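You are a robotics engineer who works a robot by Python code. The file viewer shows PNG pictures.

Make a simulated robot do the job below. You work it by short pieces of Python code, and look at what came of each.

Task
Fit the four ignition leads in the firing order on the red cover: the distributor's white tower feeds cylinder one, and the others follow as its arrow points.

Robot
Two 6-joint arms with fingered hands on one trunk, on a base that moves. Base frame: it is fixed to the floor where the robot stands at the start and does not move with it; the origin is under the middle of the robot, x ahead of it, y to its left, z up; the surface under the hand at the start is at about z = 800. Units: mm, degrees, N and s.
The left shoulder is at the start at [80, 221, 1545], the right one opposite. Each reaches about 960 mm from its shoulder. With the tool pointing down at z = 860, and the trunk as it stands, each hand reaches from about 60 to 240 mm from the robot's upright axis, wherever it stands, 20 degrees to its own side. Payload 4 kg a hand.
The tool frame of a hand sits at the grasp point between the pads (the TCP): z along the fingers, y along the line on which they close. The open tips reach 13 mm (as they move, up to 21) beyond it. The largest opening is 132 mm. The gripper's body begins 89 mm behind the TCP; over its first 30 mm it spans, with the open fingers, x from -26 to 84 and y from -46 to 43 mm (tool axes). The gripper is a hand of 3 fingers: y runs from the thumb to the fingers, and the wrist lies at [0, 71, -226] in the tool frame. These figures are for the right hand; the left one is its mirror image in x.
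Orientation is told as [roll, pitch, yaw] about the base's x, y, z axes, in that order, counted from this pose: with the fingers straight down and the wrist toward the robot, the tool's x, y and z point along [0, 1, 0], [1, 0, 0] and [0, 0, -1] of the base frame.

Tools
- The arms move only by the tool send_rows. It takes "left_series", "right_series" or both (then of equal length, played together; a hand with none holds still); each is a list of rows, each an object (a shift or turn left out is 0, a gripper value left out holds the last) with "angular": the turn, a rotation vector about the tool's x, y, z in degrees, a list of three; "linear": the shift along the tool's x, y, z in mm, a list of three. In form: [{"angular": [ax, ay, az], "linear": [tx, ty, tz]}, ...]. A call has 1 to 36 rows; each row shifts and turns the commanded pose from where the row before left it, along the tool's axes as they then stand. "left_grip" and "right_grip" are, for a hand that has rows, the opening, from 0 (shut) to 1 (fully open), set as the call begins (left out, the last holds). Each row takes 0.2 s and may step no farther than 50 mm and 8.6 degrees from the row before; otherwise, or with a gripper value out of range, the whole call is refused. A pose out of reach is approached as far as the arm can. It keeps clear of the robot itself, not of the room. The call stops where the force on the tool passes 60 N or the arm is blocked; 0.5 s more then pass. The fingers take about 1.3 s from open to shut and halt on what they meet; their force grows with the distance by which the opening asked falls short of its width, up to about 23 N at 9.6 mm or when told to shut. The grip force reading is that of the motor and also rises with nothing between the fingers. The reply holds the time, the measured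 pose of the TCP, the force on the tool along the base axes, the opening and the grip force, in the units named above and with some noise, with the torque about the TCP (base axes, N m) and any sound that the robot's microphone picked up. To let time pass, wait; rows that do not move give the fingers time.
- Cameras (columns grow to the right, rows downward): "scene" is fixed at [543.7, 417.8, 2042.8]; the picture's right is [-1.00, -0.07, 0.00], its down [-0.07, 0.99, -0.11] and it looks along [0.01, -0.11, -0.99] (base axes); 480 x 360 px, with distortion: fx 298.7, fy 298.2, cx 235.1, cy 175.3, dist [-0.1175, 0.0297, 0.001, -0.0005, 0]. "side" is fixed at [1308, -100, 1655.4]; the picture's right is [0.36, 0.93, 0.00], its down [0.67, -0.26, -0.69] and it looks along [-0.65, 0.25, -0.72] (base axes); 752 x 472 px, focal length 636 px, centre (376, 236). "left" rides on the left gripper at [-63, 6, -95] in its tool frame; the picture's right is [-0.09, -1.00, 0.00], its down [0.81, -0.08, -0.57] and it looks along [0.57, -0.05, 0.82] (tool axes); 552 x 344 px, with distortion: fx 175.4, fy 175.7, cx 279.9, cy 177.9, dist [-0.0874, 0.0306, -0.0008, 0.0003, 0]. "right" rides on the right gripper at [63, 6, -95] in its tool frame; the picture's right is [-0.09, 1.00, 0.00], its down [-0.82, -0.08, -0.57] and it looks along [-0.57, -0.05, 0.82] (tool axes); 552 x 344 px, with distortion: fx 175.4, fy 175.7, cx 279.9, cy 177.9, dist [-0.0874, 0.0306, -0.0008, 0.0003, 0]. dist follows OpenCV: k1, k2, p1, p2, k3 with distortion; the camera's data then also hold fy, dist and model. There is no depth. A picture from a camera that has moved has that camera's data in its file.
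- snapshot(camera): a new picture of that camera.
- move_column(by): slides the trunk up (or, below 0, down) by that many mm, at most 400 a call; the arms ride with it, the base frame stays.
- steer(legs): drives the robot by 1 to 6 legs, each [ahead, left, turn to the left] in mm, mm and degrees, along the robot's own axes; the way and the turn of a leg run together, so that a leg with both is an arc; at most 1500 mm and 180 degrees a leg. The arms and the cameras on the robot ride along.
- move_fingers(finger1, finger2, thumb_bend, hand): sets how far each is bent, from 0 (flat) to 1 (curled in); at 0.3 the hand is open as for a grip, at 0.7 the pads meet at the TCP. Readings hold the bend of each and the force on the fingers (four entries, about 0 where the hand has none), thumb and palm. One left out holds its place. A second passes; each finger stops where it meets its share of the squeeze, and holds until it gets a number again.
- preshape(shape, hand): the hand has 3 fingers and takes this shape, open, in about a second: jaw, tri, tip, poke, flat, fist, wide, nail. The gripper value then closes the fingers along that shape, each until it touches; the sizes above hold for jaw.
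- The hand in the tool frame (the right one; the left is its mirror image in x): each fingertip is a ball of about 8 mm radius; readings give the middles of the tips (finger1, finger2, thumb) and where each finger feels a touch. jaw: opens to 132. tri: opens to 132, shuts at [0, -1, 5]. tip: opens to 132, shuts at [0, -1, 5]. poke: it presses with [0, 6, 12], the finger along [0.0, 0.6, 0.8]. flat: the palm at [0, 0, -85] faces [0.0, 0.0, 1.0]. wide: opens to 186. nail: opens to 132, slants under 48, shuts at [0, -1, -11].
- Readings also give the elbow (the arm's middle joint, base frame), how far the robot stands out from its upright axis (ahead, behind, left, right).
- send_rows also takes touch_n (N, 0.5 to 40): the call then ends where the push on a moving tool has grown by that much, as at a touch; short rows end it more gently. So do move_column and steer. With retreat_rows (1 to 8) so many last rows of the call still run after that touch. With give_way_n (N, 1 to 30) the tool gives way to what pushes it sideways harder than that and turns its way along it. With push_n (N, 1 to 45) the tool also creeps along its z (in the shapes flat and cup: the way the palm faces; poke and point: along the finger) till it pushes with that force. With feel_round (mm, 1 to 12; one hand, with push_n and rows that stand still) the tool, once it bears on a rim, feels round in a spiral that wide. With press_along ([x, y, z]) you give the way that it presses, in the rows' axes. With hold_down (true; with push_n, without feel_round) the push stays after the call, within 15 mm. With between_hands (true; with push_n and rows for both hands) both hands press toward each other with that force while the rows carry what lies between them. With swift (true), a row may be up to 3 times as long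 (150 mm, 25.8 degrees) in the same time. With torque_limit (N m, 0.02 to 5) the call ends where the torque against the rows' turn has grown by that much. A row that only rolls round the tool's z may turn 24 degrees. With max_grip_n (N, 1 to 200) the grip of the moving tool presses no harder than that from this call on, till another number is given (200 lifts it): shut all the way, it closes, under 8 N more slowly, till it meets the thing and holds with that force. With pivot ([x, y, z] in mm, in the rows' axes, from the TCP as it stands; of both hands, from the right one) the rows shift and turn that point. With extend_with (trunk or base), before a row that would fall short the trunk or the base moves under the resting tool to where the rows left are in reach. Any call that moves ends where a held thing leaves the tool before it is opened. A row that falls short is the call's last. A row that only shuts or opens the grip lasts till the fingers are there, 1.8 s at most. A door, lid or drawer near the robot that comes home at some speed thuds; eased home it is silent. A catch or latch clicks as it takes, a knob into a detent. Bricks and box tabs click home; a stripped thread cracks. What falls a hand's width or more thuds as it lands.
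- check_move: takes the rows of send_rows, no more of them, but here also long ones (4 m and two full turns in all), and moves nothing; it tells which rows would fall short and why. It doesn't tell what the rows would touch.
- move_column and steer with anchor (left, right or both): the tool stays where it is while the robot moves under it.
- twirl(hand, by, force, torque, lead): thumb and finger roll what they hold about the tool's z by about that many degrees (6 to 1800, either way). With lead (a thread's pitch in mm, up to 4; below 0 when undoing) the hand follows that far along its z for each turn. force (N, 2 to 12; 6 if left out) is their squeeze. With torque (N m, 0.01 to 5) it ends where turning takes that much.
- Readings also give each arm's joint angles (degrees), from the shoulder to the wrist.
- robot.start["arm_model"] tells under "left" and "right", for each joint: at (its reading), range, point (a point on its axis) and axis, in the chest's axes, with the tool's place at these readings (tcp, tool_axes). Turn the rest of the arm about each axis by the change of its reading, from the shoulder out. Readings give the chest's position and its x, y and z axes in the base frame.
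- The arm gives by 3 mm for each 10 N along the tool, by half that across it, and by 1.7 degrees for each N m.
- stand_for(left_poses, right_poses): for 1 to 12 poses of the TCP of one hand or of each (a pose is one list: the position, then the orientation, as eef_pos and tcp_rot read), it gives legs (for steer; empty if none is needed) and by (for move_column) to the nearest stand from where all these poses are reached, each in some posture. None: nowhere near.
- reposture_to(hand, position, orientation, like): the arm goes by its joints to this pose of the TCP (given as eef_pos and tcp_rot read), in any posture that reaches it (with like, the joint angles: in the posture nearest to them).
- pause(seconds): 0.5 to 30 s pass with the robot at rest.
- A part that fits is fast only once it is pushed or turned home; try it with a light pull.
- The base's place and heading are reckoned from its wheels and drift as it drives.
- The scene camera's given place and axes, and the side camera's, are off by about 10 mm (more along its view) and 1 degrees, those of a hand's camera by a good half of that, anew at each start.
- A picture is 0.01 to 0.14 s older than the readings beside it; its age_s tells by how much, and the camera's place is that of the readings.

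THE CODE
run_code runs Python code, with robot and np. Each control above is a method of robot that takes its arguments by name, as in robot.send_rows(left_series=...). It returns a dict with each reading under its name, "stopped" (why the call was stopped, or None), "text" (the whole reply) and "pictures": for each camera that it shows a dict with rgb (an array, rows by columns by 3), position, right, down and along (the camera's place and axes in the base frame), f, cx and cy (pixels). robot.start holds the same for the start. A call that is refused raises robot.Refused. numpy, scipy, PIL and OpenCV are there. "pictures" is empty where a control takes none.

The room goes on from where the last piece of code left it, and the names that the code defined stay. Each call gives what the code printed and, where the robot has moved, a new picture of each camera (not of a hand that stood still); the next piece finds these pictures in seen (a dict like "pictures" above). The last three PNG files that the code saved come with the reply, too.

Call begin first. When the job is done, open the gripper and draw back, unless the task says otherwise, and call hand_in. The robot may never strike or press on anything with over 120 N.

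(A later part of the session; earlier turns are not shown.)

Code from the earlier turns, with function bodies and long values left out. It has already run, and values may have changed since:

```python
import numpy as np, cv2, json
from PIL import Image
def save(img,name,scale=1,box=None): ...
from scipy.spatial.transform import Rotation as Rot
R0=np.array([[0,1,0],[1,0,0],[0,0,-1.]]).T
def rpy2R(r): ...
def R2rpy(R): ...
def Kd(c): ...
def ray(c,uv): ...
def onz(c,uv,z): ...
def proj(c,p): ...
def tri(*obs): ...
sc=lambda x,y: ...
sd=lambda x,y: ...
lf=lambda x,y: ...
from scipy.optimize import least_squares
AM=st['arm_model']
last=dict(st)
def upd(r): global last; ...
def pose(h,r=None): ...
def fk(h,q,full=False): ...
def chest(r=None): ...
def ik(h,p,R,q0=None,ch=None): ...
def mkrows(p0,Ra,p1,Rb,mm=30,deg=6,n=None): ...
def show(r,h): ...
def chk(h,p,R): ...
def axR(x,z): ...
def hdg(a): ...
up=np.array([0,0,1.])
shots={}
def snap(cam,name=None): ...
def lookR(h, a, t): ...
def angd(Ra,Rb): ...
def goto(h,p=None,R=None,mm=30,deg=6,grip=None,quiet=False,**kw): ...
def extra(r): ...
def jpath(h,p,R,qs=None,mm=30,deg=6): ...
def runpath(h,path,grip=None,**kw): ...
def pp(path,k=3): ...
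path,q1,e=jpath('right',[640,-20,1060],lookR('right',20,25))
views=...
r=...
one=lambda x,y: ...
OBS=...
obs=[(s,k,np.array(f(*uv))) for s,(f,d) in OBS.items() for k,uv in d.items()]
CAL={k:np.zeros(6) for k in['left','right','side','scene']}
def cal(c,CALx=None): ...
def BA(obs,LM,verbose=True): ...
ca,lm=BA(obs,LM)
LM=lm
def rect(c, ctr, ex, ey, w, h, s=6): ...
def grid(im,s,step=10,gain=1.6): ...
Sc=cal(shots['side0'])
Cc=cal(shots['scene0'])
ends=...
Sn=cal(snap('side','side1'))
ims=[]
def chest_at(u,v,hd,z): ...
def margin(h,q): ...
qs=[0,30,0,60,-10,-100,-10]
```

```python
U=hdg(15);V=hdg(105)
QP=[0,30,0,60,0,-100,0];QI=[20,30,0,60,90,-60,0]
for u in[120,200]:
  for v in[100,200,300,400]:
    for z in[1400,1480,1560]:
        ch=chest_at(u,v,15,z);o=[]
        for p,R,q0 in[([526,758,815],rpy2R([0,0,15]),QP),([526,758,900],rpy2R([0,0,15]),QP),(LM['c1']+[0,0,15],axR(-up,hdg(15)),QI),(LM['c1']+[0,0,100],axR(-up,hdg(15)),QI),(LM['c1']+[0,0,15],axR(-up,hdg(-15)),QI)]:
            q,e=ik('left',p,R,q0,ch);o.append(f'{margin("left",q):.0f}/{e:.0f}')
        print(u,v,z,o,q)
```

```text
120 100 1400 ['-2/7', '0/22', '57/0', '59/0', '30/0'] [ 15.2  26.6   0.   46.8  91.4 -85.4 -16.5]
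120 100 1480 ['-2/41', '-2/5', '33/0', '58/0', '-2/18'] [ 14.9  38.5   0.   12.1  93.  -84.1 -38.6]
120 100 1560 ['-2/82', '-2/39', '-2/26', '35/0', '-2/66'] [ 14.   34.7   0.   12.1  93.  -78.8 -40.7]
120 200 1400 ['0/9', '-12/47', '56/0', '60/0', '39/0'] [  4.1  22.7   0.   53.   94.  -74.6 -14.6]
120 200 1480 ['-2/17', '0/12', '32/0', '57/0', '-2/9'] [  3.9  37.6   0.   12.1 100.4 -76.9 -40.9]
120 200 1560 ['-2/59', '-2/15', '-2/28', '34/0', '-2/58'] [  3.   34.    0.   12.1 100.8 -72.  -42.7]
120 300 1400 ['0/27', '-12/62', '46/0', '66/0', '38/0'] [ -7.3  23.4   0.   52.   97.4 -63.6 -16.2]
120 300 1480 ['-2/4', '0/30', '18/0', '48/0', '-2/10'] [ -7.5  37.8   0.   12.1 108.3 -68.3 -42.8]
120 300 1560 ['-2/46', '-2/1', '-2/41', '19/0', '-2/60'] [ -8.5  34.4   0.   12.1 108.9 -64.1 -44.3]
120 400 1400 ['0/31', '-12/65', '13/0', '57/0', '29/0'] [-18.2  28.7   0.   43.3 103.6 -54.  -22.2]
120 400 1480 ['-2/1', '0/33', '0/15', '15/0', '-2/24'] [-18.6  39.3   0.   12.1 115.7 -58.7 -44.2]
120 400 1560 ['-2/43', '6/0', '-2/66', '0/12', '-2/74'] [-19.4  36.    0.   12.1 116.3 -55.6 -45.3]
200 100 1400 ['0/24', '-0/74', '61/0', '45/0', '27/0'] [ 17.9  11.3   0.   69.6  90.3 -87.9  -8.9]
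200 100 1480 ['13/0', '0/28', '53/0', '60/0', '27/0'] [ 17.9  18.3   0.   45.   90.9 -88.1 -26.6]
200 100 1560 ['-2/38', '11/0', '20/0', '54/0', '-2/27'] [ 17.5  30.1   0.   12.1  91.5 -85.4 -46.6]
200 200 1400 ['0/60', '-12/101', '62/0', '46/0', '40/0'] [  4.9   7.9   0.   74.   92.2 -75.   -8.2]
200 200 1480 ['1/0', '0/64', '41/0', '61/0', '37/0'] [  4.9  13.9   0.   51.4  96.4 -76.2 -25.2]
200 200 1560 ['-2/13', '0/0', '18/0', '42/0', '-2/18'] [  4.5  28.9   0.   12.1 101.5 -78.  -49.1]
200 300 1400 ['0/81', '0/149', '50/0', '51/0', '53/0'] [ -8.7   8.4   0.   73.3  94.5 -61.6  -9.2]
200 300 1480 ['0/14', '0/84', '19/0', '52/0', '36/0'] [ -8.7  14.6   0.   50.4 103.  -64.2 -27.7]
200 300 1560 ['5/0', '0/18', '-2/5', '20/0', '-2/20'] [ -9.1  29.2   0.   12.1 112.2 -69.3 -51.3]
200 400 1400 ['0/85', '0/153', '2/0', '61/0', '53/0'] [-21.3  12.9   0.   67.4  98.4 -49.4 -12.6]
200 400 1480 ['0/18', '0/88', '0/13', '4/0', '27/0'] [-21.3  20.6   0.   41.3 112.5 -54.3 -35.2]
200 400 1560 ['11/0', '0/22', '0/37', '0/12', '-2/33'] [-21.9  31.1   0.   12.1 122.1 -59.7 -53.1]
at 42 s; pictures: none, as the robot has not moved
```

```python
def fkb(h,q,ch=None):
    cp,cR=ch or chest();p,R=fk(h,np.array(q,float));return cp+cR@p,cR@R
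def qpath(h,q1,mm=35,deg=7):
    p,R=fkb(h,q1);return jpath(h,p,R,qs=q1,mm=mm,deg=deg)[0]
for q in [[20,10,0,110,0,-90,0],[25,0,0,110,0,-80,0],[30,-10,0,120,0,-90,0]]:
    p,R=fkb('right',q);print(q,p,R2rpy(R))
QPARK=[25,0,0,110,0,-80,0]
goto('right',[800,50,1090],lookR('right',20,55))
path=qpath('right',QPARK);pp(path)
print()
for u,v,hd in[(200,100,15),(200,50,15),(220,0,15),(220,-50,15),(230,-100,15)]:
    for z in[1420,1460,1500,1540]:
        ch=chest_at(u,v,hd,z);o=[]
        for p,R,q0 in[([526,758,815],rpy2R([0,0,15]),QP),([526,758,870],rpy2R([0,0,15]),QP),(LM['c1']+[0,0,15],axR(-up,hdg(15)),QI),(LM['c1']+[0,0,100],axR(-up,hdg(15)),QI)]:
            q,e=ik('left',p,R,q0,ch);o.append(f'{margin("left",q):.0f}/{e:.0f}')
            if len(o)==1:qq=q
        print(u,v,z,o,qq)
```

```text
[20, 10, 0, 110, 0, -90, 0] [ 648.5 -428.  1097.2] [ -0.1 -70.  -19.9]
[25, 0, 0, 110, 0, -80, 0] [ 587.2 -457.6 1028.1] [ -0.1 -70.  -24.9]
[30, -10, 0, 120, 0, -90, 0] [ 483.7 -454.2  996.8] [ -0. -60. -30.]
right pos [ 797.8   48.3 1089.4] rot [-55.3   0.2 110. ] F [ 0.6  0.1 -0.5] w 131.9 ff 0.0 q [-27.8  34.2   0.   69.6 -53.  -65.2 -54.9] stop None
   [ 797.8   48.3 1089.4] [-55.3   0.2 110. ]
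   [ 801.1  -53.4 1070.5] [-58.6 -14.3  97.6]
   [ 787.4 -152.8 1056. ] [-59.9 -28.6  84.7]
   [ 757.3 -246.1 1045.1] [-58.6 -42.5  70.1]
   [ 712.6 -329.8 1037. ] [-52.3 -55.5  51.5]
   [ 652.3 -404.1 1031.1] [-34.1 -66.5  20.5]
   [ 587.1 -457.7 1028.1] [ -0. -70. -25.]
   [ 587.1 -457.7 1028.1] [ -0. -70. -25.]

200 100 1420 ['0/9', '0/49', '64/0', '49/0'] [  29.3   33.2    0.    47.   -20.5 -115.   -32.5]
200 100 1460 ['7/0', '0/20', '58/0', '56/0'] [  29.2   35.1    0.    37.8  -19.4 -108.3  -29.5]
200 100 1500 ['-2/5', '3/0', '47/0', '64/0'] [ 29.2  44.7   0.   12.1 -18.4 -92.5 -24.1]
200 100 1540 ['-2/27', '8/0', '31/0', '59/0'] [ 29.3  42.    0.   12.1 -18.4 -87.7 -23. ]
200 50 1420 ['4/0', '0/26', '61/0', '50/0'] [  33.5   38.5    0.    38.8  -22.4 -111.   -35.2]
200 50 1460 ['-2/2', '1/0', '57/0', '57/0'] [ 33.5  48.5   0.   12.1 -20.9 -95.2 -28.9]
200 50 1500 ['-2/22', '12/0', '45/0', '61/0'] [ 33.6  45.8   0.   12.1 -20.8 -90.5 -27.5]
200 50 1540 ['-2/43', '-2/14', '29/0', '58/0'] [ 33.6  43.1   0.   12.1 -20.9 -85.8 -26.3]
220 0 1420 ['10/0', '0/10', '53/0', '49/0'] [  38.5   43.5    0.    29.6  -24.6 -105.1  -38.1]
220 0 1460 ['-2/11', '6/0', '52/0', '53/0'] [ 38.5  49.    0.   12.1 -23.7 -93.  -32.9]
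220 0 1500 ['-2/30', '-2/4', '46/0', '53/0'] [ 38.6  46.3   0.   12.1 -23.7 -88.4 -31.5]
220 0 1540 ['-2/51', '-2/23', '30/0', '52/0'] [ 38.7  43.6   0.   12.1 -23.7 -83.9 -30. ]
220 -50 1420 ['-2/15', '7/0', '46/0', '46/0'] [ 42.1  53.    0.   12.1 -25.7 -94.8 -37.3]
220 -50 1460 ['-2/33', '-2/9', '45/0', '46/0'] [ 42.2  50.2   0.   12.1 -25.6 -90.4 -35.7]
220 -50 1500 ['-2/52', '-2/26', '41/0', '46/0'] [ 42.3  47.4   0.   12.1 -25.6 -86.  -34.2]
220 -50 1540 ['-2/72', '-2/44', '23/0', '46/0'] [ 42.4  44.8   0.   12.1 -25.7 -81.6 -32.7]
230 -100 1420 ['-2/34', '-2/14', '39/0', '39/0'] [ 45.9  53.8   0.   12.1 -27.6 -91.9 -40.3]
230 -100 1460 ['-2/51', '-2/28', '39/0', '39/0'] [ 46.   51.    0.   12.1 -27.6 -87.7 -38.6]
230 -100 1500 ['-2/70', '-2/45', '36/0', '39/0'] [ 46.1  48.3   0.   12.1 -27.6 -83.4 -37. ]
230 -100 1540 ['-2/90', '-2/63', '14/0', '39/0'] [ 46.3  45.7   0.   12.1 -27.8 -79.3 -35.5]
at 44 s; pictures: scene, right, side
```

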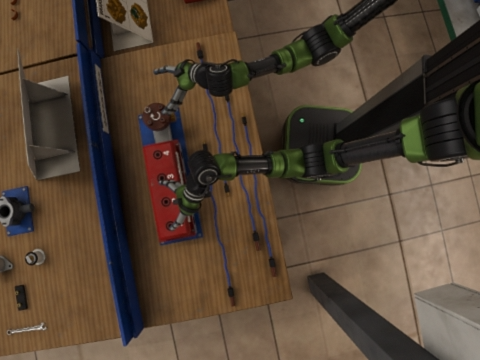

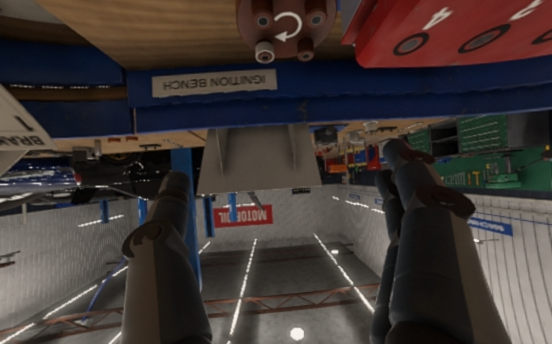

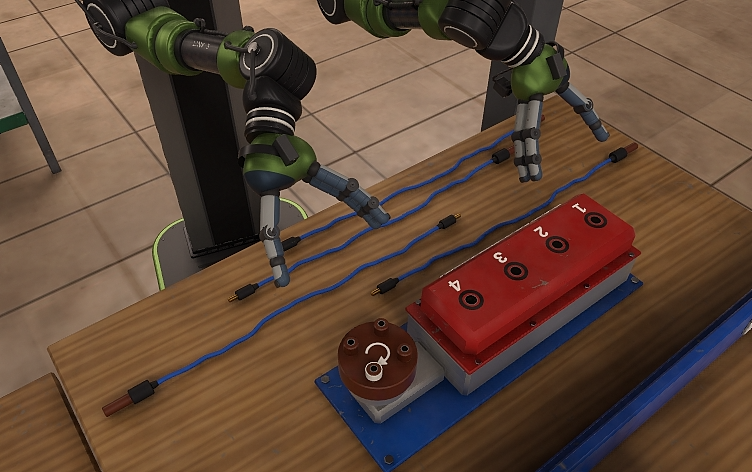

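```python
for q in [[15,-25,0,135,0,-70,0],[15,-20,0,135,0,-90,0],[20,-30,0,140,0,-80,0]]:
    p,R=fkb('right',q);print(q,p,R2rpy(R))
for z in [1500,1540,1575]:
    ch=(np.array([0,0,z]),np.eye(3));print('z',z)
    for az in[-30,0,30,60]:
        o=[]
        for rad in[200,250,300,350,400,450,500]:
            p=np.array([74,220,815])+rad*hdg(az);q,e=ik('left',p,R0,[az,30,0,40,0,-100,-az],ch);o.append(f'{margin("left",q):4.0f}/{e:<3.0f}')
        print(az,*o)
```

```text
[15, -25, 0, 135, 0, -70, 0] [ 485.3 -329.7 1082. ] [ -0.1 -80.  -14.9]
[15, -20, 0, 135, 0, -90, 0] [ 473.5 -326.6 1050.7] [ -0. -65. -15.]
[20, -30, 0, 140, 0, -80, 0] [ 424.8 -346.7 1059.3] [ -0. -70. -20.]
z 1500
-30    0/12     0/15     0/15     0/9      1/0      6/0     -2/4  
0    0/26     0/31     0/31     0/24     0/10     4/0     -2/9  
30    0/12     0/15     0/15     0/8      1/0      6/0     -2/4  
60    7/0      6/0      7/0      8/0     11/0     14/0     19/0  
z 1540
-30    3/0      3/0      4/0      5/0      9/0     12/0     -2/25 
0    0/0      0/2      0/0      2/0      7/0     -2/0     -2/31 
30    3/0      3/0      4/0      5/0      9/0     12/0     -2/26 
60   12/0     12/0     13/0     15/0     18/0     23/0     -2/12 
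z 1575
-30    9/0      9/0     10/0     13/0     19/0     -2/16    -2/45 
0    6/0      6/0      7/0     10/0     16/0     -2/21    -2/50 
30    9/0      9/0     10/0     13/0     19/0     -2/16    -2/46 
60   18/0     18/0     19/0     21/0     25/0     -2/3     -2/32
at 44 s; pictures: none, as the robot has not moved
```

```python
r=upd(robot.move_column(by=115));print(r['chest position'],r['trunk travel left (down, up)'])
QPARK=[15,-20,0,135,0,-80,0]
path=qpath('right',QPARK);pp(path,4)
r=runpath('right',path)
Z={'linear':[0,0,0],'angular':[0,0,0]}
def grip(h,g,n=2,**kw):
    return upd(robot.send_rows(**{h+'_series':[Z]*n,h+'_grip':g},**kw))
for shp in['tri','tip','nail','jaw']:
    upd(robot.preshape(shape=shp,hand='right'))
    for g in[.3,.12]:
        r=grip('right',g,6);print(shp,g,r['right_grip_width'],r['right_fingertips'],r['right_bend'])
    c=snap('right');shots['shape_'+shp]=c
Image.fromarray(np.vstack([np.hstack([shots['shape_'+s]['rgb'] for s in p]) for p in[('tri','tip'),('nail','jaw')]])).resize((1656,1032)).save('a.png')
```

```text
[6.2, 0.7, 1579.6] [-832.0, 8.0]
   [ 797.9   47.8 1204.1] [-55.1   0.3 110. ]
   [ 766.8  -77.4 1173.7] [-60.6 -21.   94.7]
   [ 703.6 -188.5 1162.7] [-61.8 -42.   78.4]
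   [ 616.  -274.7 1169.4] [-54.  -61.7  55.1]
   [ 507.3 -330.9 1195.3] [ -6.2 -75.   -7.7]
   [ 498.8 -333.5 1198.1] [ -0.1 -75.  -14.9]
right pos [ 498.4 -332.7 1196.8] rot [  0.3 -74.8 -15.4] F [ 0.2  0.2 -0.5] w 131.9 ff 0.0 q [ 15.1 -20.4   0.  135.2   0.2 -80.    0. ] stop None
tri 0.3 38.8 [[11.7, 27.4, 5.2], [-11.5, 28.1, 5.0], [-0.1, -28.5, 3.8]] [0.58, 0.58, 0.59]
tri 0.12 15.2 [[11.6, 14.7, 4.9], [-11.4, 15.4, 5.1], [-0.6, -16.7, 3.9]] [0.66, 0.65, 0.65]
tip 0.3 38.8 [[11.3, 28.2, 4.6], [-11.5, 27.8, 4.5], [0.4, -27.3, 4.6]] [0.58, 0.58, 0.58]
tip 0.12 15.8 [[12.1, 16.3, 4.3], [-11.9, 15.1, 5.5], [-0.2, -16.7, 4.9]] [0.65, 0.65, 0.65]
nail 0.3 39.7 [[11.7, 28.0, -11.0], [-11.8, 27.4, -10.2], [0.2, -28.5, -12.1]] [0.62, 0.62, 0.48]
nail 0.12 15.9 [[11.8, 16.0, -11.3], [-11.5, 16.5, -11.1], [0.5, -17.5, -12.3]] [0.71, 0.71, 0.51]
jaw 0.3 39.4 [[12.0, 26.9, 6.2], [-11.1, 27.7, 4.7], [0.1, -29.2, 3.2]] [0.58, 0.58, 0.58]
jaw 0.12 14.9 [[12.1, 15.2, 5.2], [-11.7, 15.9, 5.0], [-0.3, -17.0, 4.7]] [0.66, 0.65, 0.66]
at 76 s; pictures: scene, right, left, side, a.png
```

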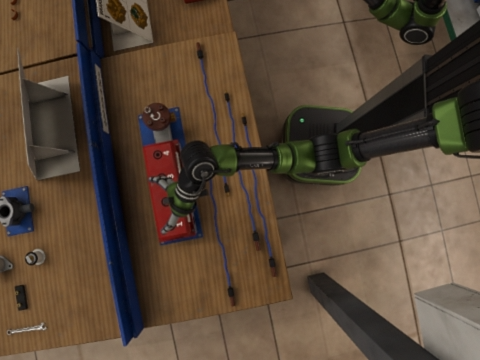

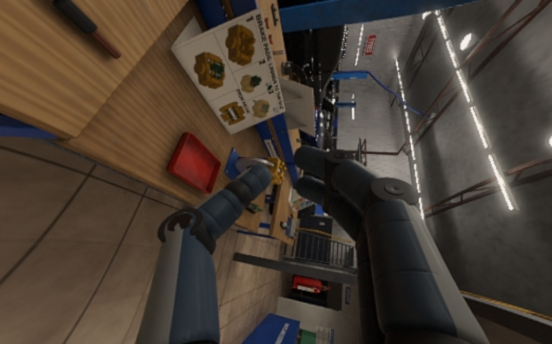

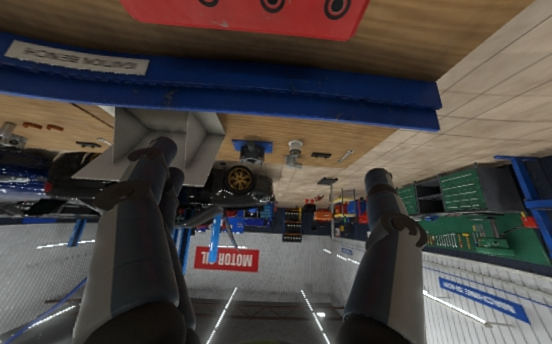

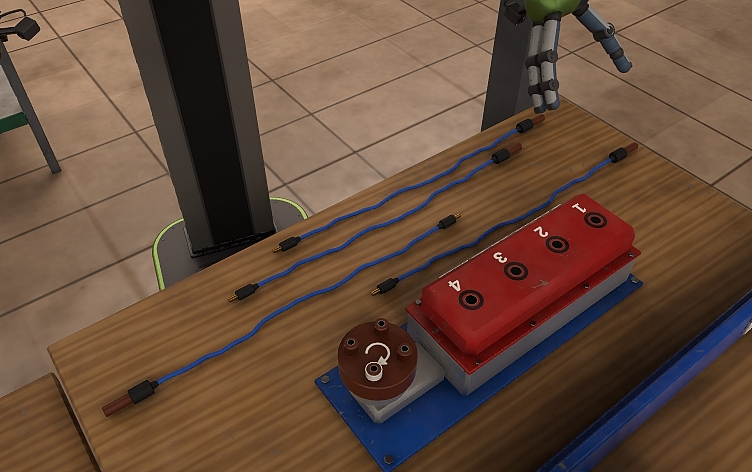

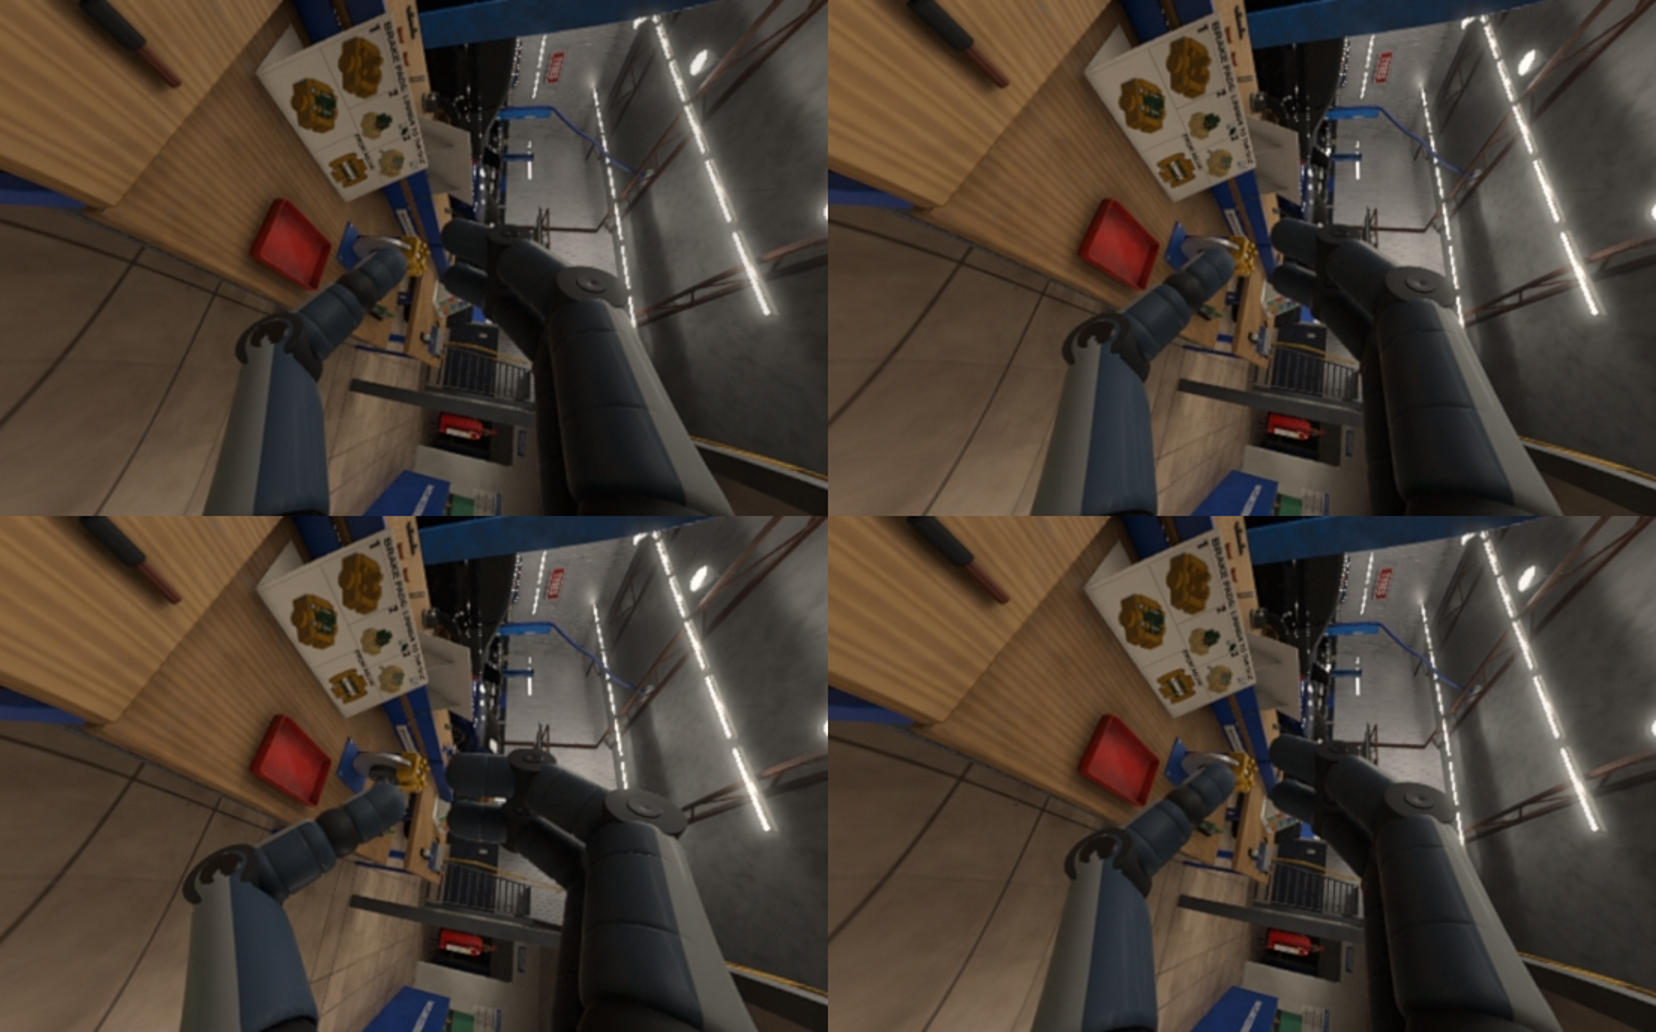

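```python
snap('side','side2');snap('scene','scene2')
def base(): return np.array(last['robot x, y, heading'],float)
def drive(u,v,hd=15,**kw):
    x,y,h0=base();tgt=u*U+v*V;d=tgt-np.array([x,y,0]);dh=hd-h0
    if abs(dh)>1.5:
        r=upd(robot.steer(legs=[[0,0,float(dh)]],**kw));x,y,h0=base();d=tgt-np.array([x,y,0])
        if r['stopped']:print(r['stopped']);return r
    r=upd(robot.steer(legs=[[float(d@hdg(h0)),float(d@hdg(h0+90)),0]],**kw))
    b=base();print('base',b,'uv',round(b[0]*U[0]+b[1]*U[1]),round(b[0]*V[0]+b[1]*V[1]),r['stopped'],extra(r));return r
path,q,e=jpath('left',[500,290,930],[0,-12,0],qs=[10,25,0,50,0,-100,0]);print(q,e);pp(path)
```

```text
[   8.9   11.     0.    76.3   -4.6 -115.    -9.8] 0.1875489258173592
   [ 742.7  419.4 1196.7] [ 39.8   0.3 -75.3]
   [ 715.4  391.7 1133.2] [ 35.6 -12.6 -64.9]
   [ 676.1  364.6 1071.4] [ 27.  -21.8 -49.9]
   [ 624.6  338.2 1013.9] [ 15.4 -24.6 -31.3]
   [561.8 312.3 964.1] [  5.2 -20.2 -13.1]
   [500.  290.  929.9] [  0. -12.  -0.]
   [500.  290.  929.9] [  0. -12.  -0.]
at 76 s; pictures: none, as the robot has not moved
```

```python
path,q,e=jpath('left',[540,290,915],[0,-12,0],qs=[10,25,0,50,0,-100,0]);print(q,e)
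assert e<1 and margin('left',q)>3
r=runpath('left',path,grip=.4);assert not r['miss']
r=drive(195,310);show(r,'left')
```

```text
[   8.2   18.5    0.    63.3   -4.1 -109.6   -8.6] 3.5771854967333037e-12
left pos [543.  288.7 915.8] rot [  0.1 -12.3  -0.2] F [ 0.   0.9 -0.1] w 52.4 ff 0.0 q [   7.9   17.9    0.    64.8   -4.1 -109.8   -8.6] stop None
base [108.1 354.9  14.2] uv 196 315 None []
left pos [565.1 769.9 915.5] rot [  0.1 -12.5  14. ] F [ 0.2 -0.2 -0.4] w 52.4 ff 0.0 q [   7.9   17.8    0.    64.8   -4.1 -109.8   -8.7] stop None
at 85 s; pictures: scene, right, left, side
```

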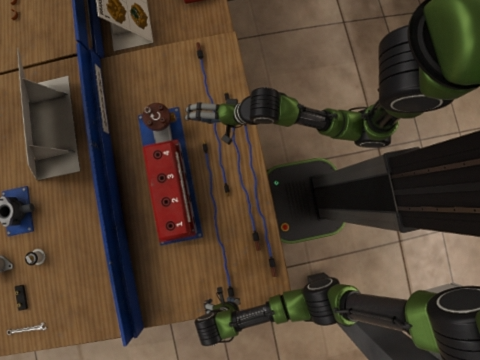

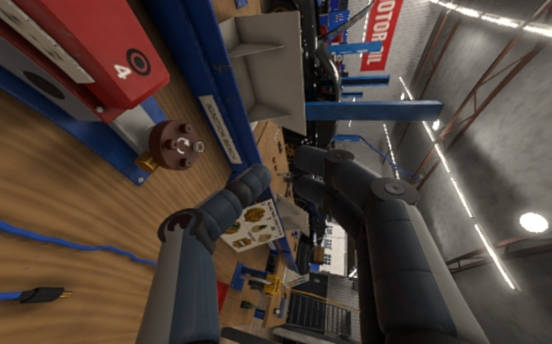

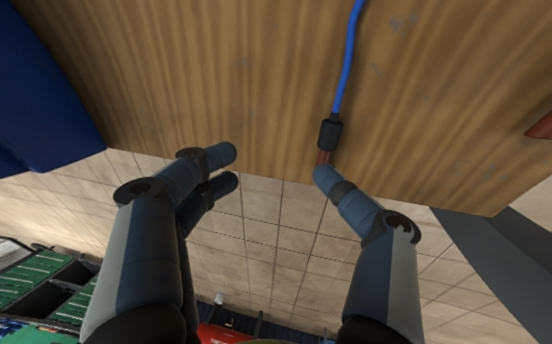

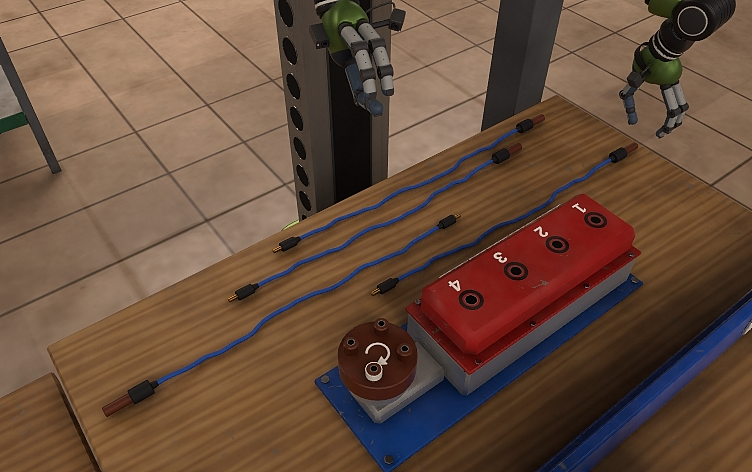

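```python
print('post',onz(Cc,(308,277),0),onz(Cc,(325,273),0),onz(Cc,(309,290),0))
c1=cal(snap('left','a1'))
p=onz(c1,(330,133),816);print(p)
goto('left',[535,770,885],[0,-6,15]);robot.pause(seconds=.5)
c2=cal(snap('left','a2'))
save(c1['rgb'],'a.png',6,(270,80,390,200));save(c2['rgb'],'b.png',3)
```

```text
post [-10.7 847.    0. ] [-126.7  814.4    0. ] [-23.2 934.1   0. ]
[526.7 756.7 816. ]
left pos [532.3 769.3 886.2] rot [-0.1 -5.9 15. ] F [ 0.5  0.1 -0.5] w 52.4 ff 0.1 q [   9.2   19.5    0.    56.4   -4.9 -109.5   -8.7] stop None
at 86 s; pictures: scene, left, side, a.png, b.png
```

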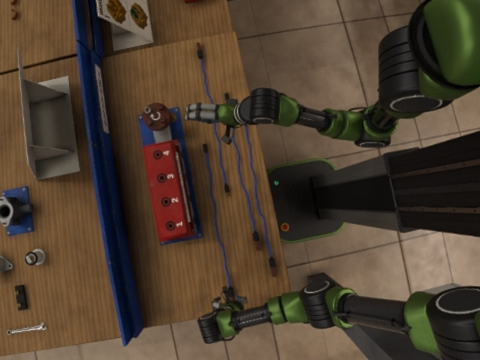

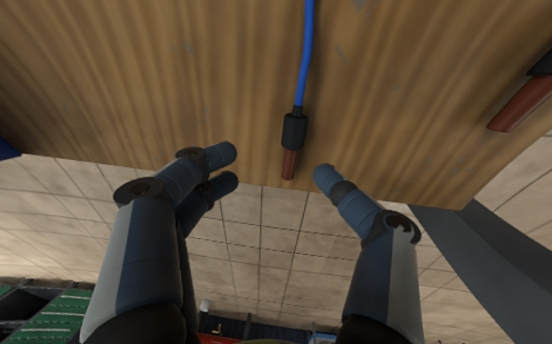

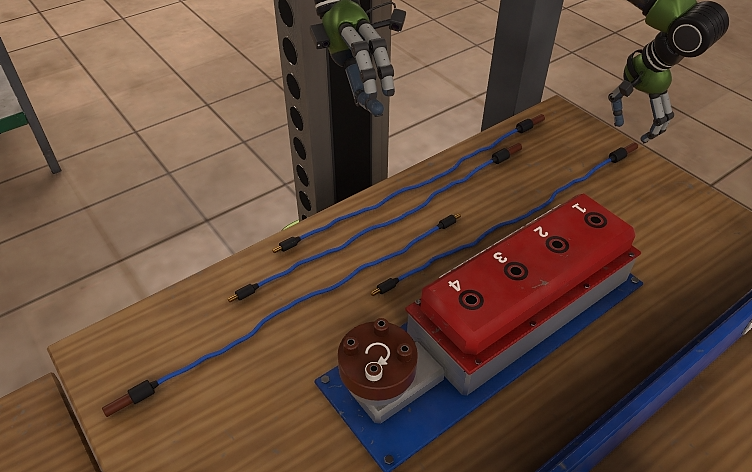

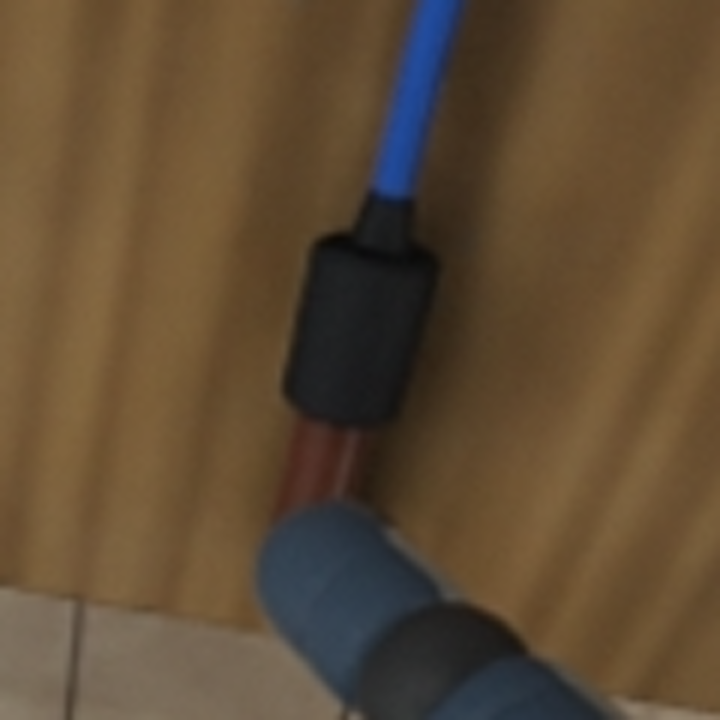

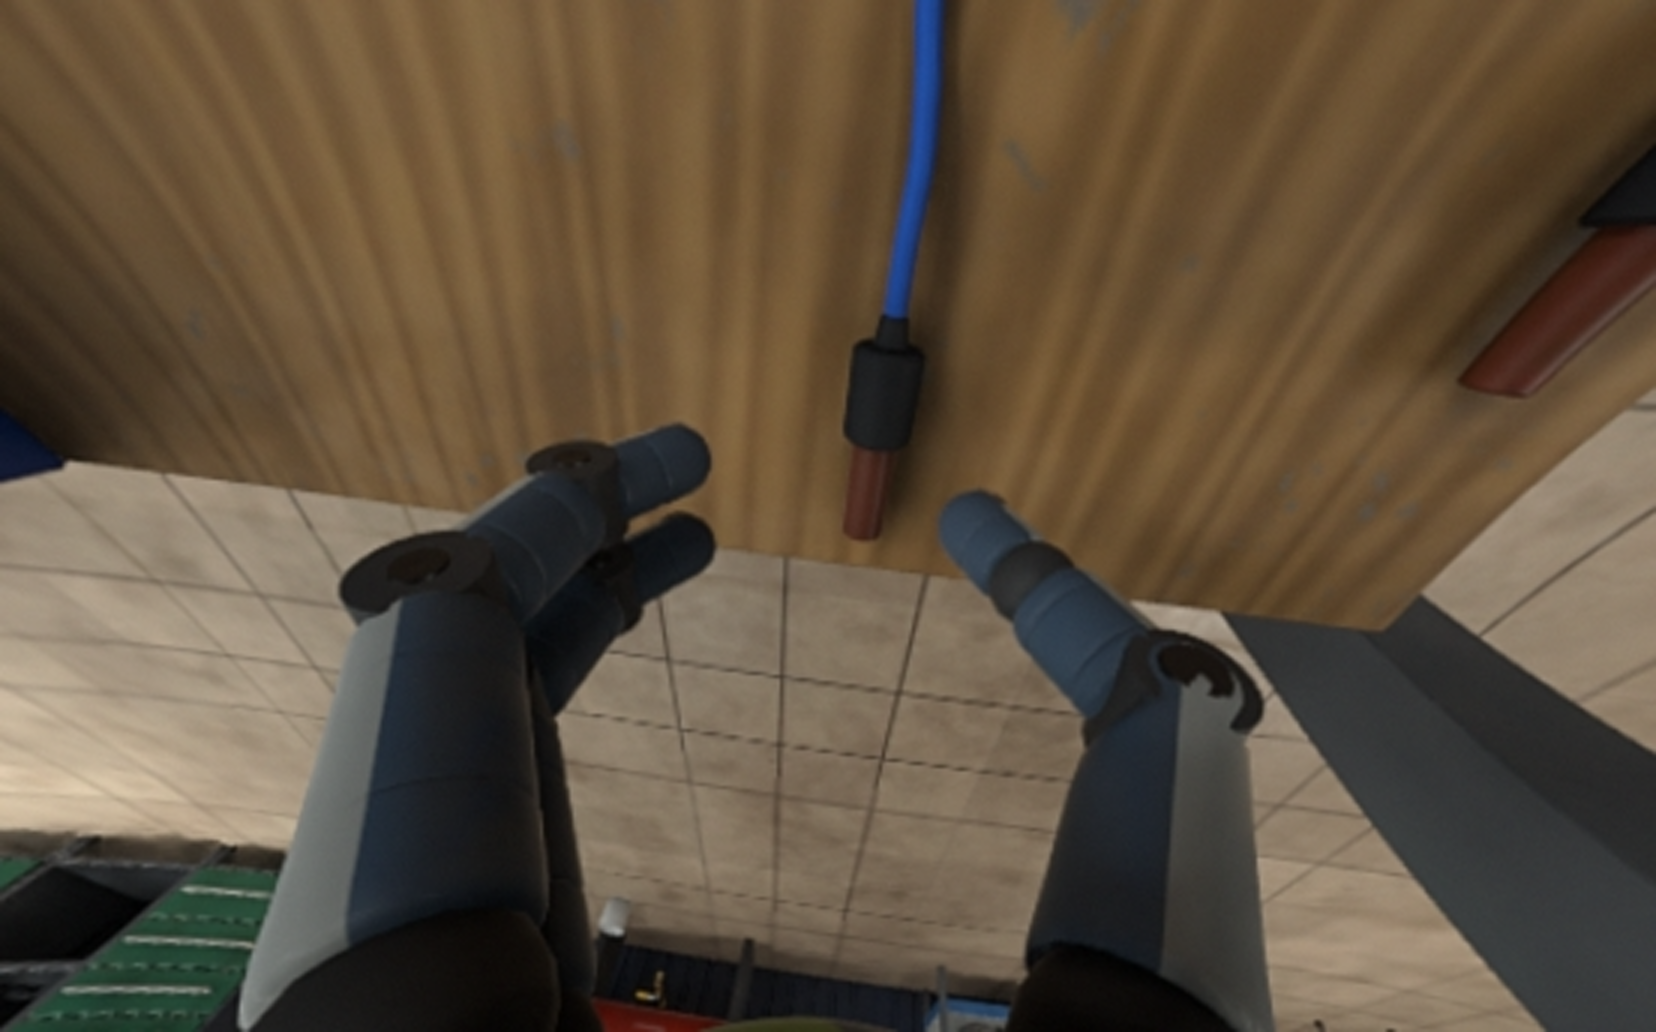

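```python
from scipy.ndimage import map_coordinates
from scipy.optimize import minimize
MOD={'boot':dict(hb=16,rb=11,ls=40,rs=7),'pin':dict(hb=15,rb=8,ls=16,rs=4)}
def circ(p,a,s,r,n=24):
    e1=np.cross(a,[.3,.2,.93]);e1/=np.linalg.norm(e1);e2=np.cross(a,e1);t=np.linspace(0,2*np.pi,n,endpoint=False)
    return p+a*s+r*(np.cos(t)[:,None]*e1+np.sin(t)[:,None]*e2)
def hulls(c,p,a,m):
    out=[]
    for s0,r0,s1,r1 in[(-m['hb'],m['rb'],m['hb'],m['rb']),(m['hb'],m['rs'],m['hb']+m['ls'],m['rs']),(-m['hb']-10,4,-m['hb'],5.5)]:
        q=proj(c,np.vstack([circ(p,a,s0,r0,40),circ(p,a,s1,r1,40)]))
        out.append(cv2.convexHull(q.astype('f4'))[:,0].astype(float))
    return out
def resamp(H,n):
    H=np.vstack([H,H[:1]]);d=np.r_[0,np.cumsum(np.linalg.norm(np.diff(H,axis=0),axis=1))];t=(np.arange(n)+.5)/n*d[-1]
    f=lambda t:np.stack([np.interp(t%d[-1],d,H[:,0]),np.interp(t%d[-1],d,H[:,1])],1)
    q=f(t);tg=f(t+.3)-f(t-.3);tg/=np.linalg.norm(tg,axis=1)[:,None]+1e-9
    return q,np.stack([tg[:,1],-tg[:,0]],1)
def samp(img,q): return np.stack([map_coordinates(img[...,k],[q[:,1],q[:,0]],order=1,mode='nearest') for k in range(3)],1)
def score(c,p,a,m,w=1.):
    if 'lg' not in c:c['lg']=np.log(cv2.GaussianBlur(c['rgb'].astype('f4'),(0,0),.6)+25)
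    Hs=hulls(c,p,a,m);s=0
    for i in(0,1):
        q,n=resamp(Hs[i],90);g=samp(c['lg'],q+w*n)-samp(c['lg'],q-w*n)
        if i==0: v=np.clip(g[:,0],0,None)
        else:
            v=np.linalg.norm(g,axis=1)*.8;ins=np.array([cv2.pointPolygonTest(Hs[0].astype('f4'),(float(x),float(y)),True) for x,y in q]);v=v*np.clip(-ins/2,0,1)
        s+=v.mean()
    return s
def dirv(yaw,pit): return hdg(yaw)*np.cos(np.radians(pit))+up*np.sin(np.radians(pit))
def fitplug(cs,kind,p,yaw,pit=0,free='xyzw',dims=False):
    m0=MOD[kind];x0=np.r_[p,yaw,pit,m0['hb'],m0['rb'],m0['ls'],m0['rs']].astype(float)
    idx=[i for i,k in enumerate('xyzwp') if k in free]+([5,6,7,8] if dims else [])
    def un(y):
        x=x0.copy();x[idx]=y;return x[:3],dirv(x[3],x[4]),dict(hb=x[5],rb=x[6],ls=x[7],rs=x[8]),x
    y=x0[idx]
    for w,stp in[(3,3),(1.8,1.5),(1,.7)]:
        f=lambda y:-sum(score(c,*un(y)[:3],w) for c in cs)
        s=minimize(f,y,method='Nelder-Mead',options=dict(initial_simplex=np.vstack([y,y+np.eye(len(y))*stp]),xatol=.05,fatol=1e-4,maxfev=600));y=s.x
    p,a,m,x=un(y);return p,x[3],x[4],m,-s.fun/len(cs)
def overlay(c,p,a,m,pts=(),half=55,s=7,gain=1.5,ctr=None):
    u=proj(c,p+a*12) if ctr is None else np.array(ctr,float);x0,y0=int(u[0]-half),int(u[1]-half)
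    M=np.array([[s,0,(-x0+.5)*s-.5],[0,s,(-y0+.5)*s-.5]]);im=cv2.warpAffine(c['rgb'],M,(2*half*s,2*half*s),flags=cv2.INTER_CUBIC)
    im=np.clip((im/255.)**(1/gain)*255,0,255).astype('u1').copy()
    T=lambda q:np.round((np.atleast_2d(q)@M[:,:2].T+M[:,2])*16).astype('i4')
    if m is not None:
        for H in hulls(c,p,a,m):cv2.polylines(im,[T(H)],True,(0,255,0),1,cv2.LINE_AA,4)
    for q in pts:
        q=np.atleast_2d(q)
        if len(q)>1:cv2.polylines(im,[T(proj(c,q))],True,(255,255,0),1,cv2.LINE_AA,4)
        else:cv2.circle(im,tuple(int(v) for v in T(proj(c,q))[0]),40,(255,255,0),-1,cv2.LINE_AA,4)
    return im
def sv(ims,name='a.png'): Image.fromarray(np.hstack(ims)).save(name)
p,yw,pt,m,s=fitplug([c1,c2],'boot',[526.7,756.7,816],105,free='xyw');print(p,yw,pt,m,s)
p,yw,pt,m,s=fitplug([c1,c2],'boot',p,yw,free='xyzw',dims=True);print(p,yw,pt,m,s)
sv([overlay(c,p,dirv(yw,pt),m) for c in(c1,c2)])
```

```text
[526.4 759.  816. ] 103.7110201575477 0.0 {'hb': np.float64(16.0), 'rb': np.float64(11.0), 'ls': np.float64(40.0), 'rs': np.float64(7.0)} 0.44668926820582394
[525.6 761.1 811.2] 102.47129776662399 0.0 {'hb': np.float64(14.68887669423611), 'rb': np.float64(11.573897038016076), 'ls': np.float64(42.143670647972115), 'rs': np.float64(6.402992477497711)} 0.513838401876775
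at 86 s; pictures: a.png
```

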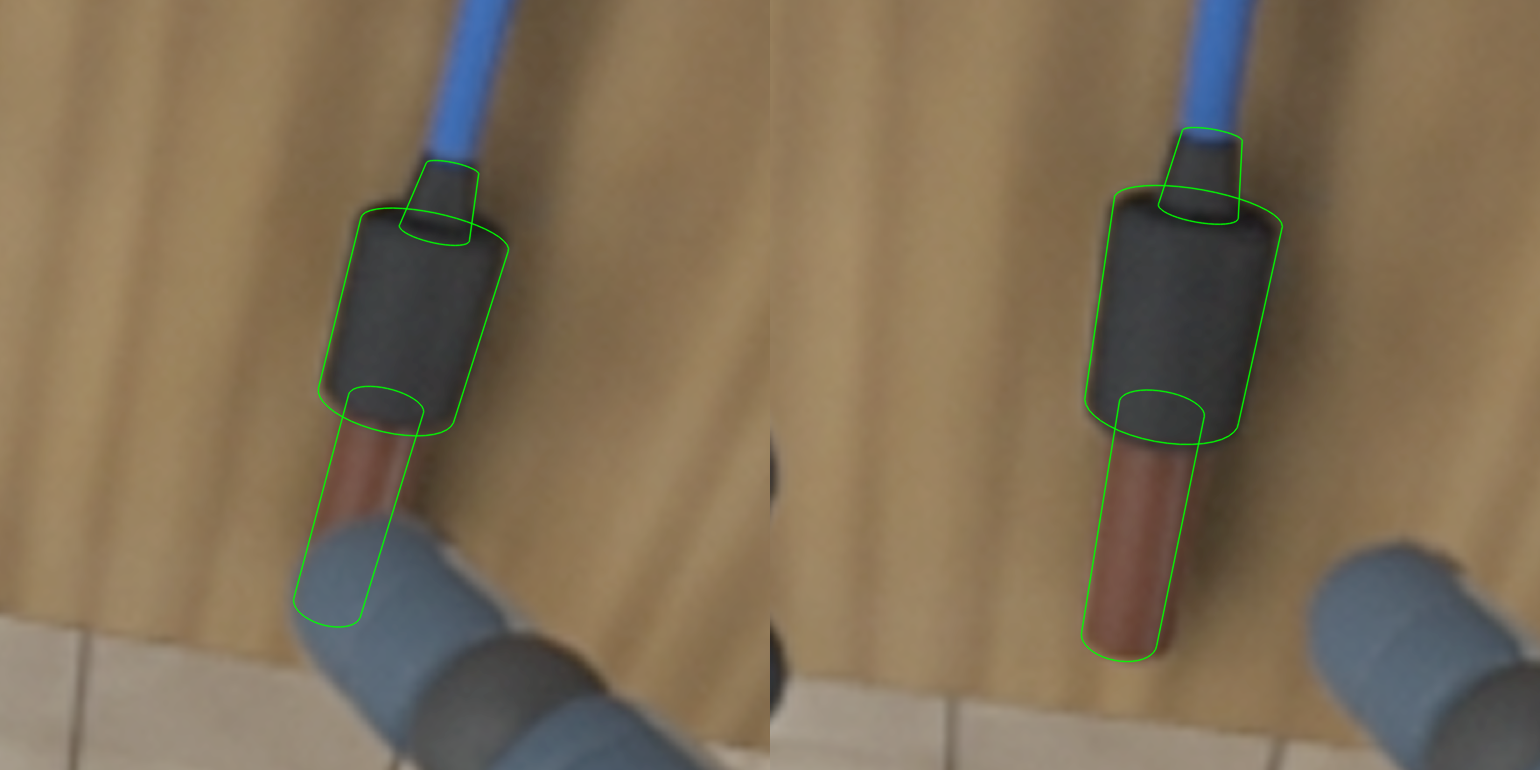

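```python
def score(c,p,a,m,w=1.):
    if 'lg' not in c:c['lg']=np.log(cv2.GaussianBlur(c['rgb'].astype('f4'),(0,0),.6)+15)
    Hs=hulls(c,p,a,m);s=0
    for i in(0,1):
        q,n=resamp(Hs[i],90);g=samp(c['lg'],q+w*n)-samp(c['lg'],q-w*n)
        if i==0: v=np.clip(.4*g[:,0]+(g[:,0]-g[:,2]),0,None)
        else:
            v=np.clip(3*(g[:,1]-g[:,0]),0,None) if m['ls']>25 else np.linalg.norm(g,axis=1)*.4
            ins=np.array([cv2.pointPolygonTest(Hs[0].astype('f4'),(float(x),float(y)),True) for x,y in q]);v=v*np.clip(-ins/2,0,1)
        s+=v.mean()
    return s
r=upd(robot.move_column(by=-28))
goto('left',[526,760,850],[0,0,14],mm=10,deg=2);robot.pause(seconds=.5)
c3=cal(snap('left','a3'))
p,yw,pt,m,s=fitplug([c1,c2,c3],'boot',p,yw,free='xyzw',dims=True);print(p,yw,pt,m,s)
sv([overlay(c,p,dirv(yw,pt),m) for c in(c2,c3)]);print(last['chest position'])
```

```text
left pos [526.2 760.5 849.7] rot [ 0.2  0.  14. ] F [-0.1  1.3 -0.2] w 52.4 ff 0.0 q [   7.7   23.5    0.    47.6   -5.7 -110.6   -8.1] stop None
[524.9 762.  809.4] 103.86750231535237 0.0 {'hb': np.float64(14.701661267999093), 'rb': np.float64(11.373854514709649), 'ls': np.float64(40.624141947125494), 'rs': np.float64(7.496021918128173)} 0.5360456852664041
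[113.4, 356.9, 1553.7]
at 89 s; pictures: scene, right, left, side, a.png
```

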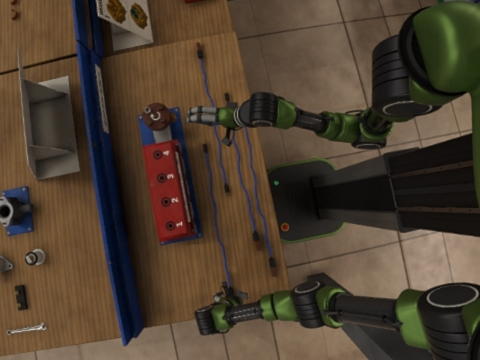

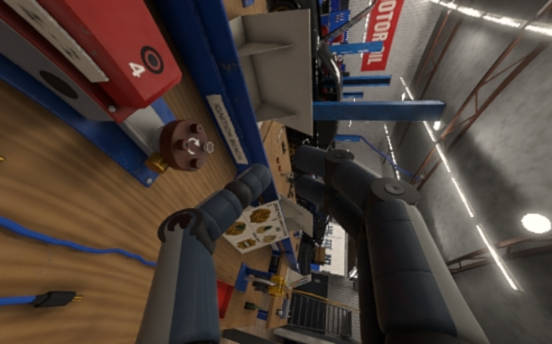

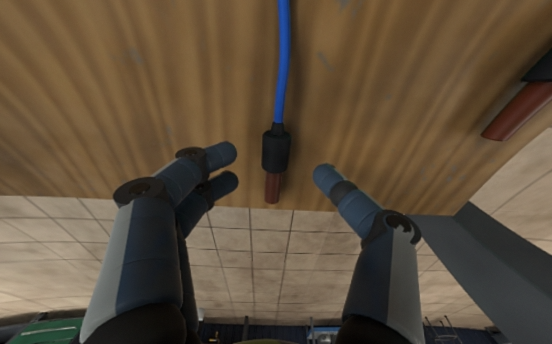

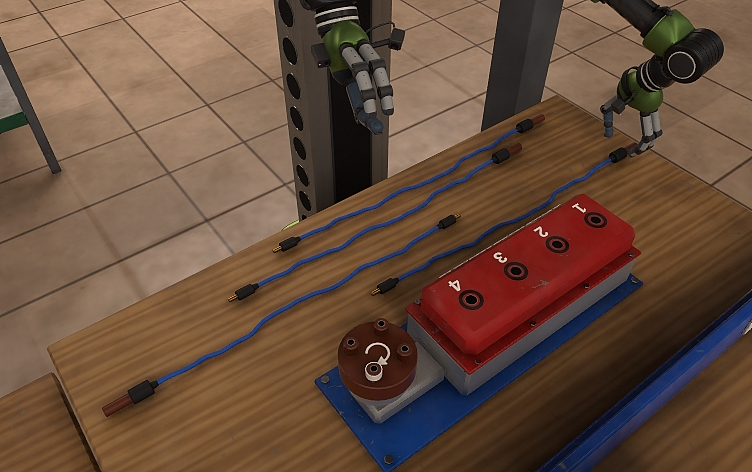

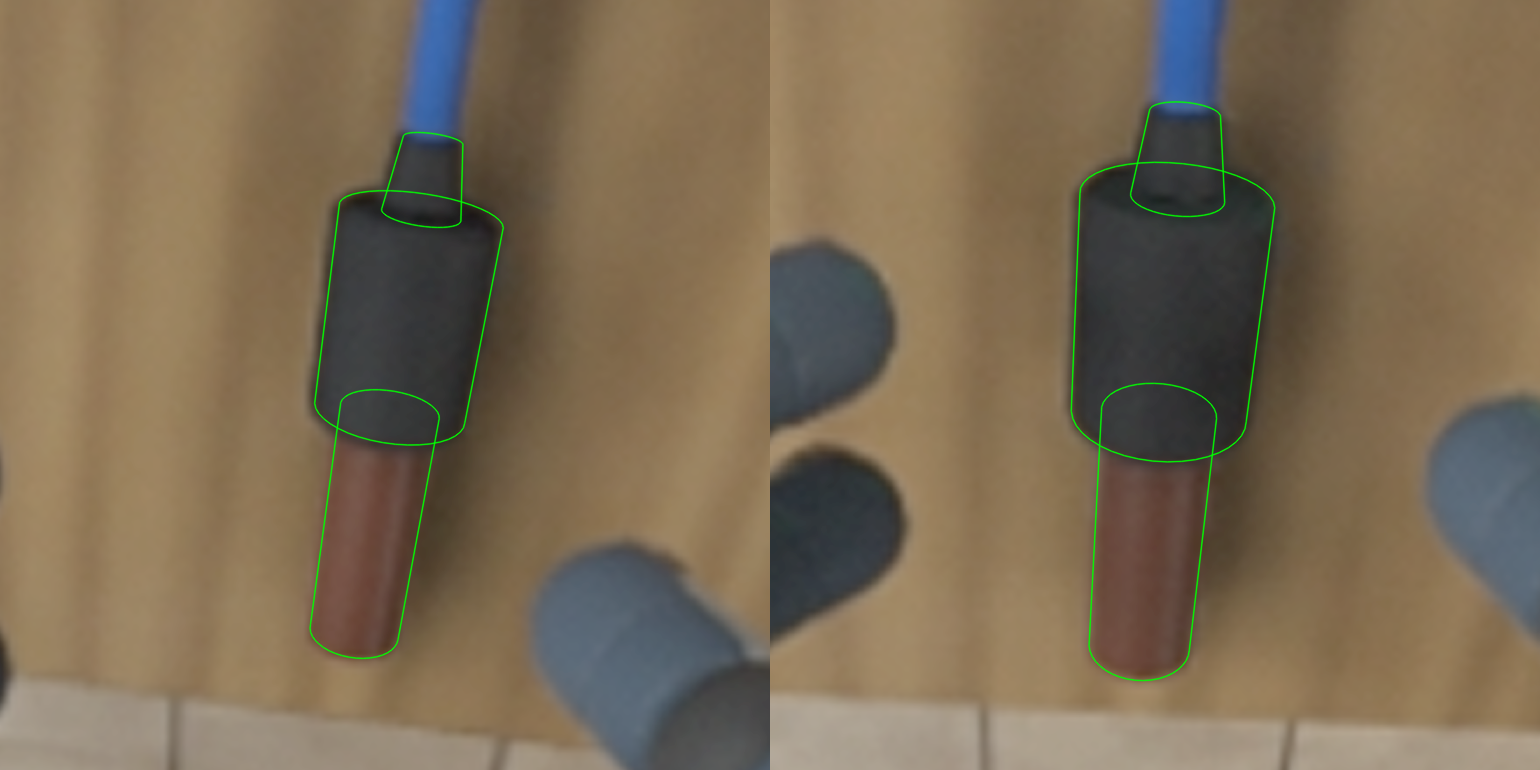

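```python
MOD['boot']=dict(hb=15,rb=11.2,ls=40,rs=7.4)
p,yw,pt,m,s=fitplug([c2,c3],'boot',[525,761,811],104,free='xyw');print(p,yw)
r=goto('left',[p[0],p[1],828],[0,0,yw-90],mm=8,grip=.33)
r=goto('left',[p[0],p[1],808],[0,0,yw-90],mm=2,touch_n=3)
print(extra(r),r['left_fingertips'],r['left_finger forces'])
c4=cal(snap('left','a4'))
p4,yw4,pt,m,s=fitplug([c4],'boot',p,yw,free='xyw');print(p4,yw4)
tp,tR=pose('left');print('in tool',tR.T@(p4-tp))
sv([overlay(c4,p4,dirv(yw4,0),m,pts=[tp+tR@np.array(f) for f in last['left_fingertips']],half=70,s=6)])
```

```text
[525.  761.5 811. ] 103.79548008987152
left pos [524.9 761.3 829.9] rot [ 0.2  0.  14. ] F [-0.3  0.1  0.6] w 42.3 ff 0.0 q [   8.    26.3    0.    39.1   -5.6 -105.    -7.7] stop None
left pos [525.6 761.6 814.5] rot [-0.2  0.1 13.5] F [-0.4 -0.5  1.6] w 44.0 ff 0.0 q [  8.1  30.1   0.   29.9  -5.5 -99.5  -7.9] stop stopped in row 10 (left hand): the force on the tool changed by as much as was asked; the commanded pose now lies on the row's line, as far along as the tool got
['left_touch: [[-7.9, 29.3, 13.6], [15.2, 28.9, 14.1], -]', "left joints allow a turn about the tool's z of: [160.0, -180.0]", "stopped in row 10 (left hand): the force on the tool changed by as much as was asked; the commanded pose now lies on the row's line, as far along as the tool got"] [[-11.5, 28.1, 5.8], [11.1, 29.5, 5.4], [-0.6, -31.6, 3.6]] [0.6, 0.5, 0.1, 0.0, 0.3, 0.0]
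[525.6 762.6 811. ] 104.0301468867336
in tool [1.  0.2 3.5]
at 93 s; pictures: scene, left, side, a.png
```

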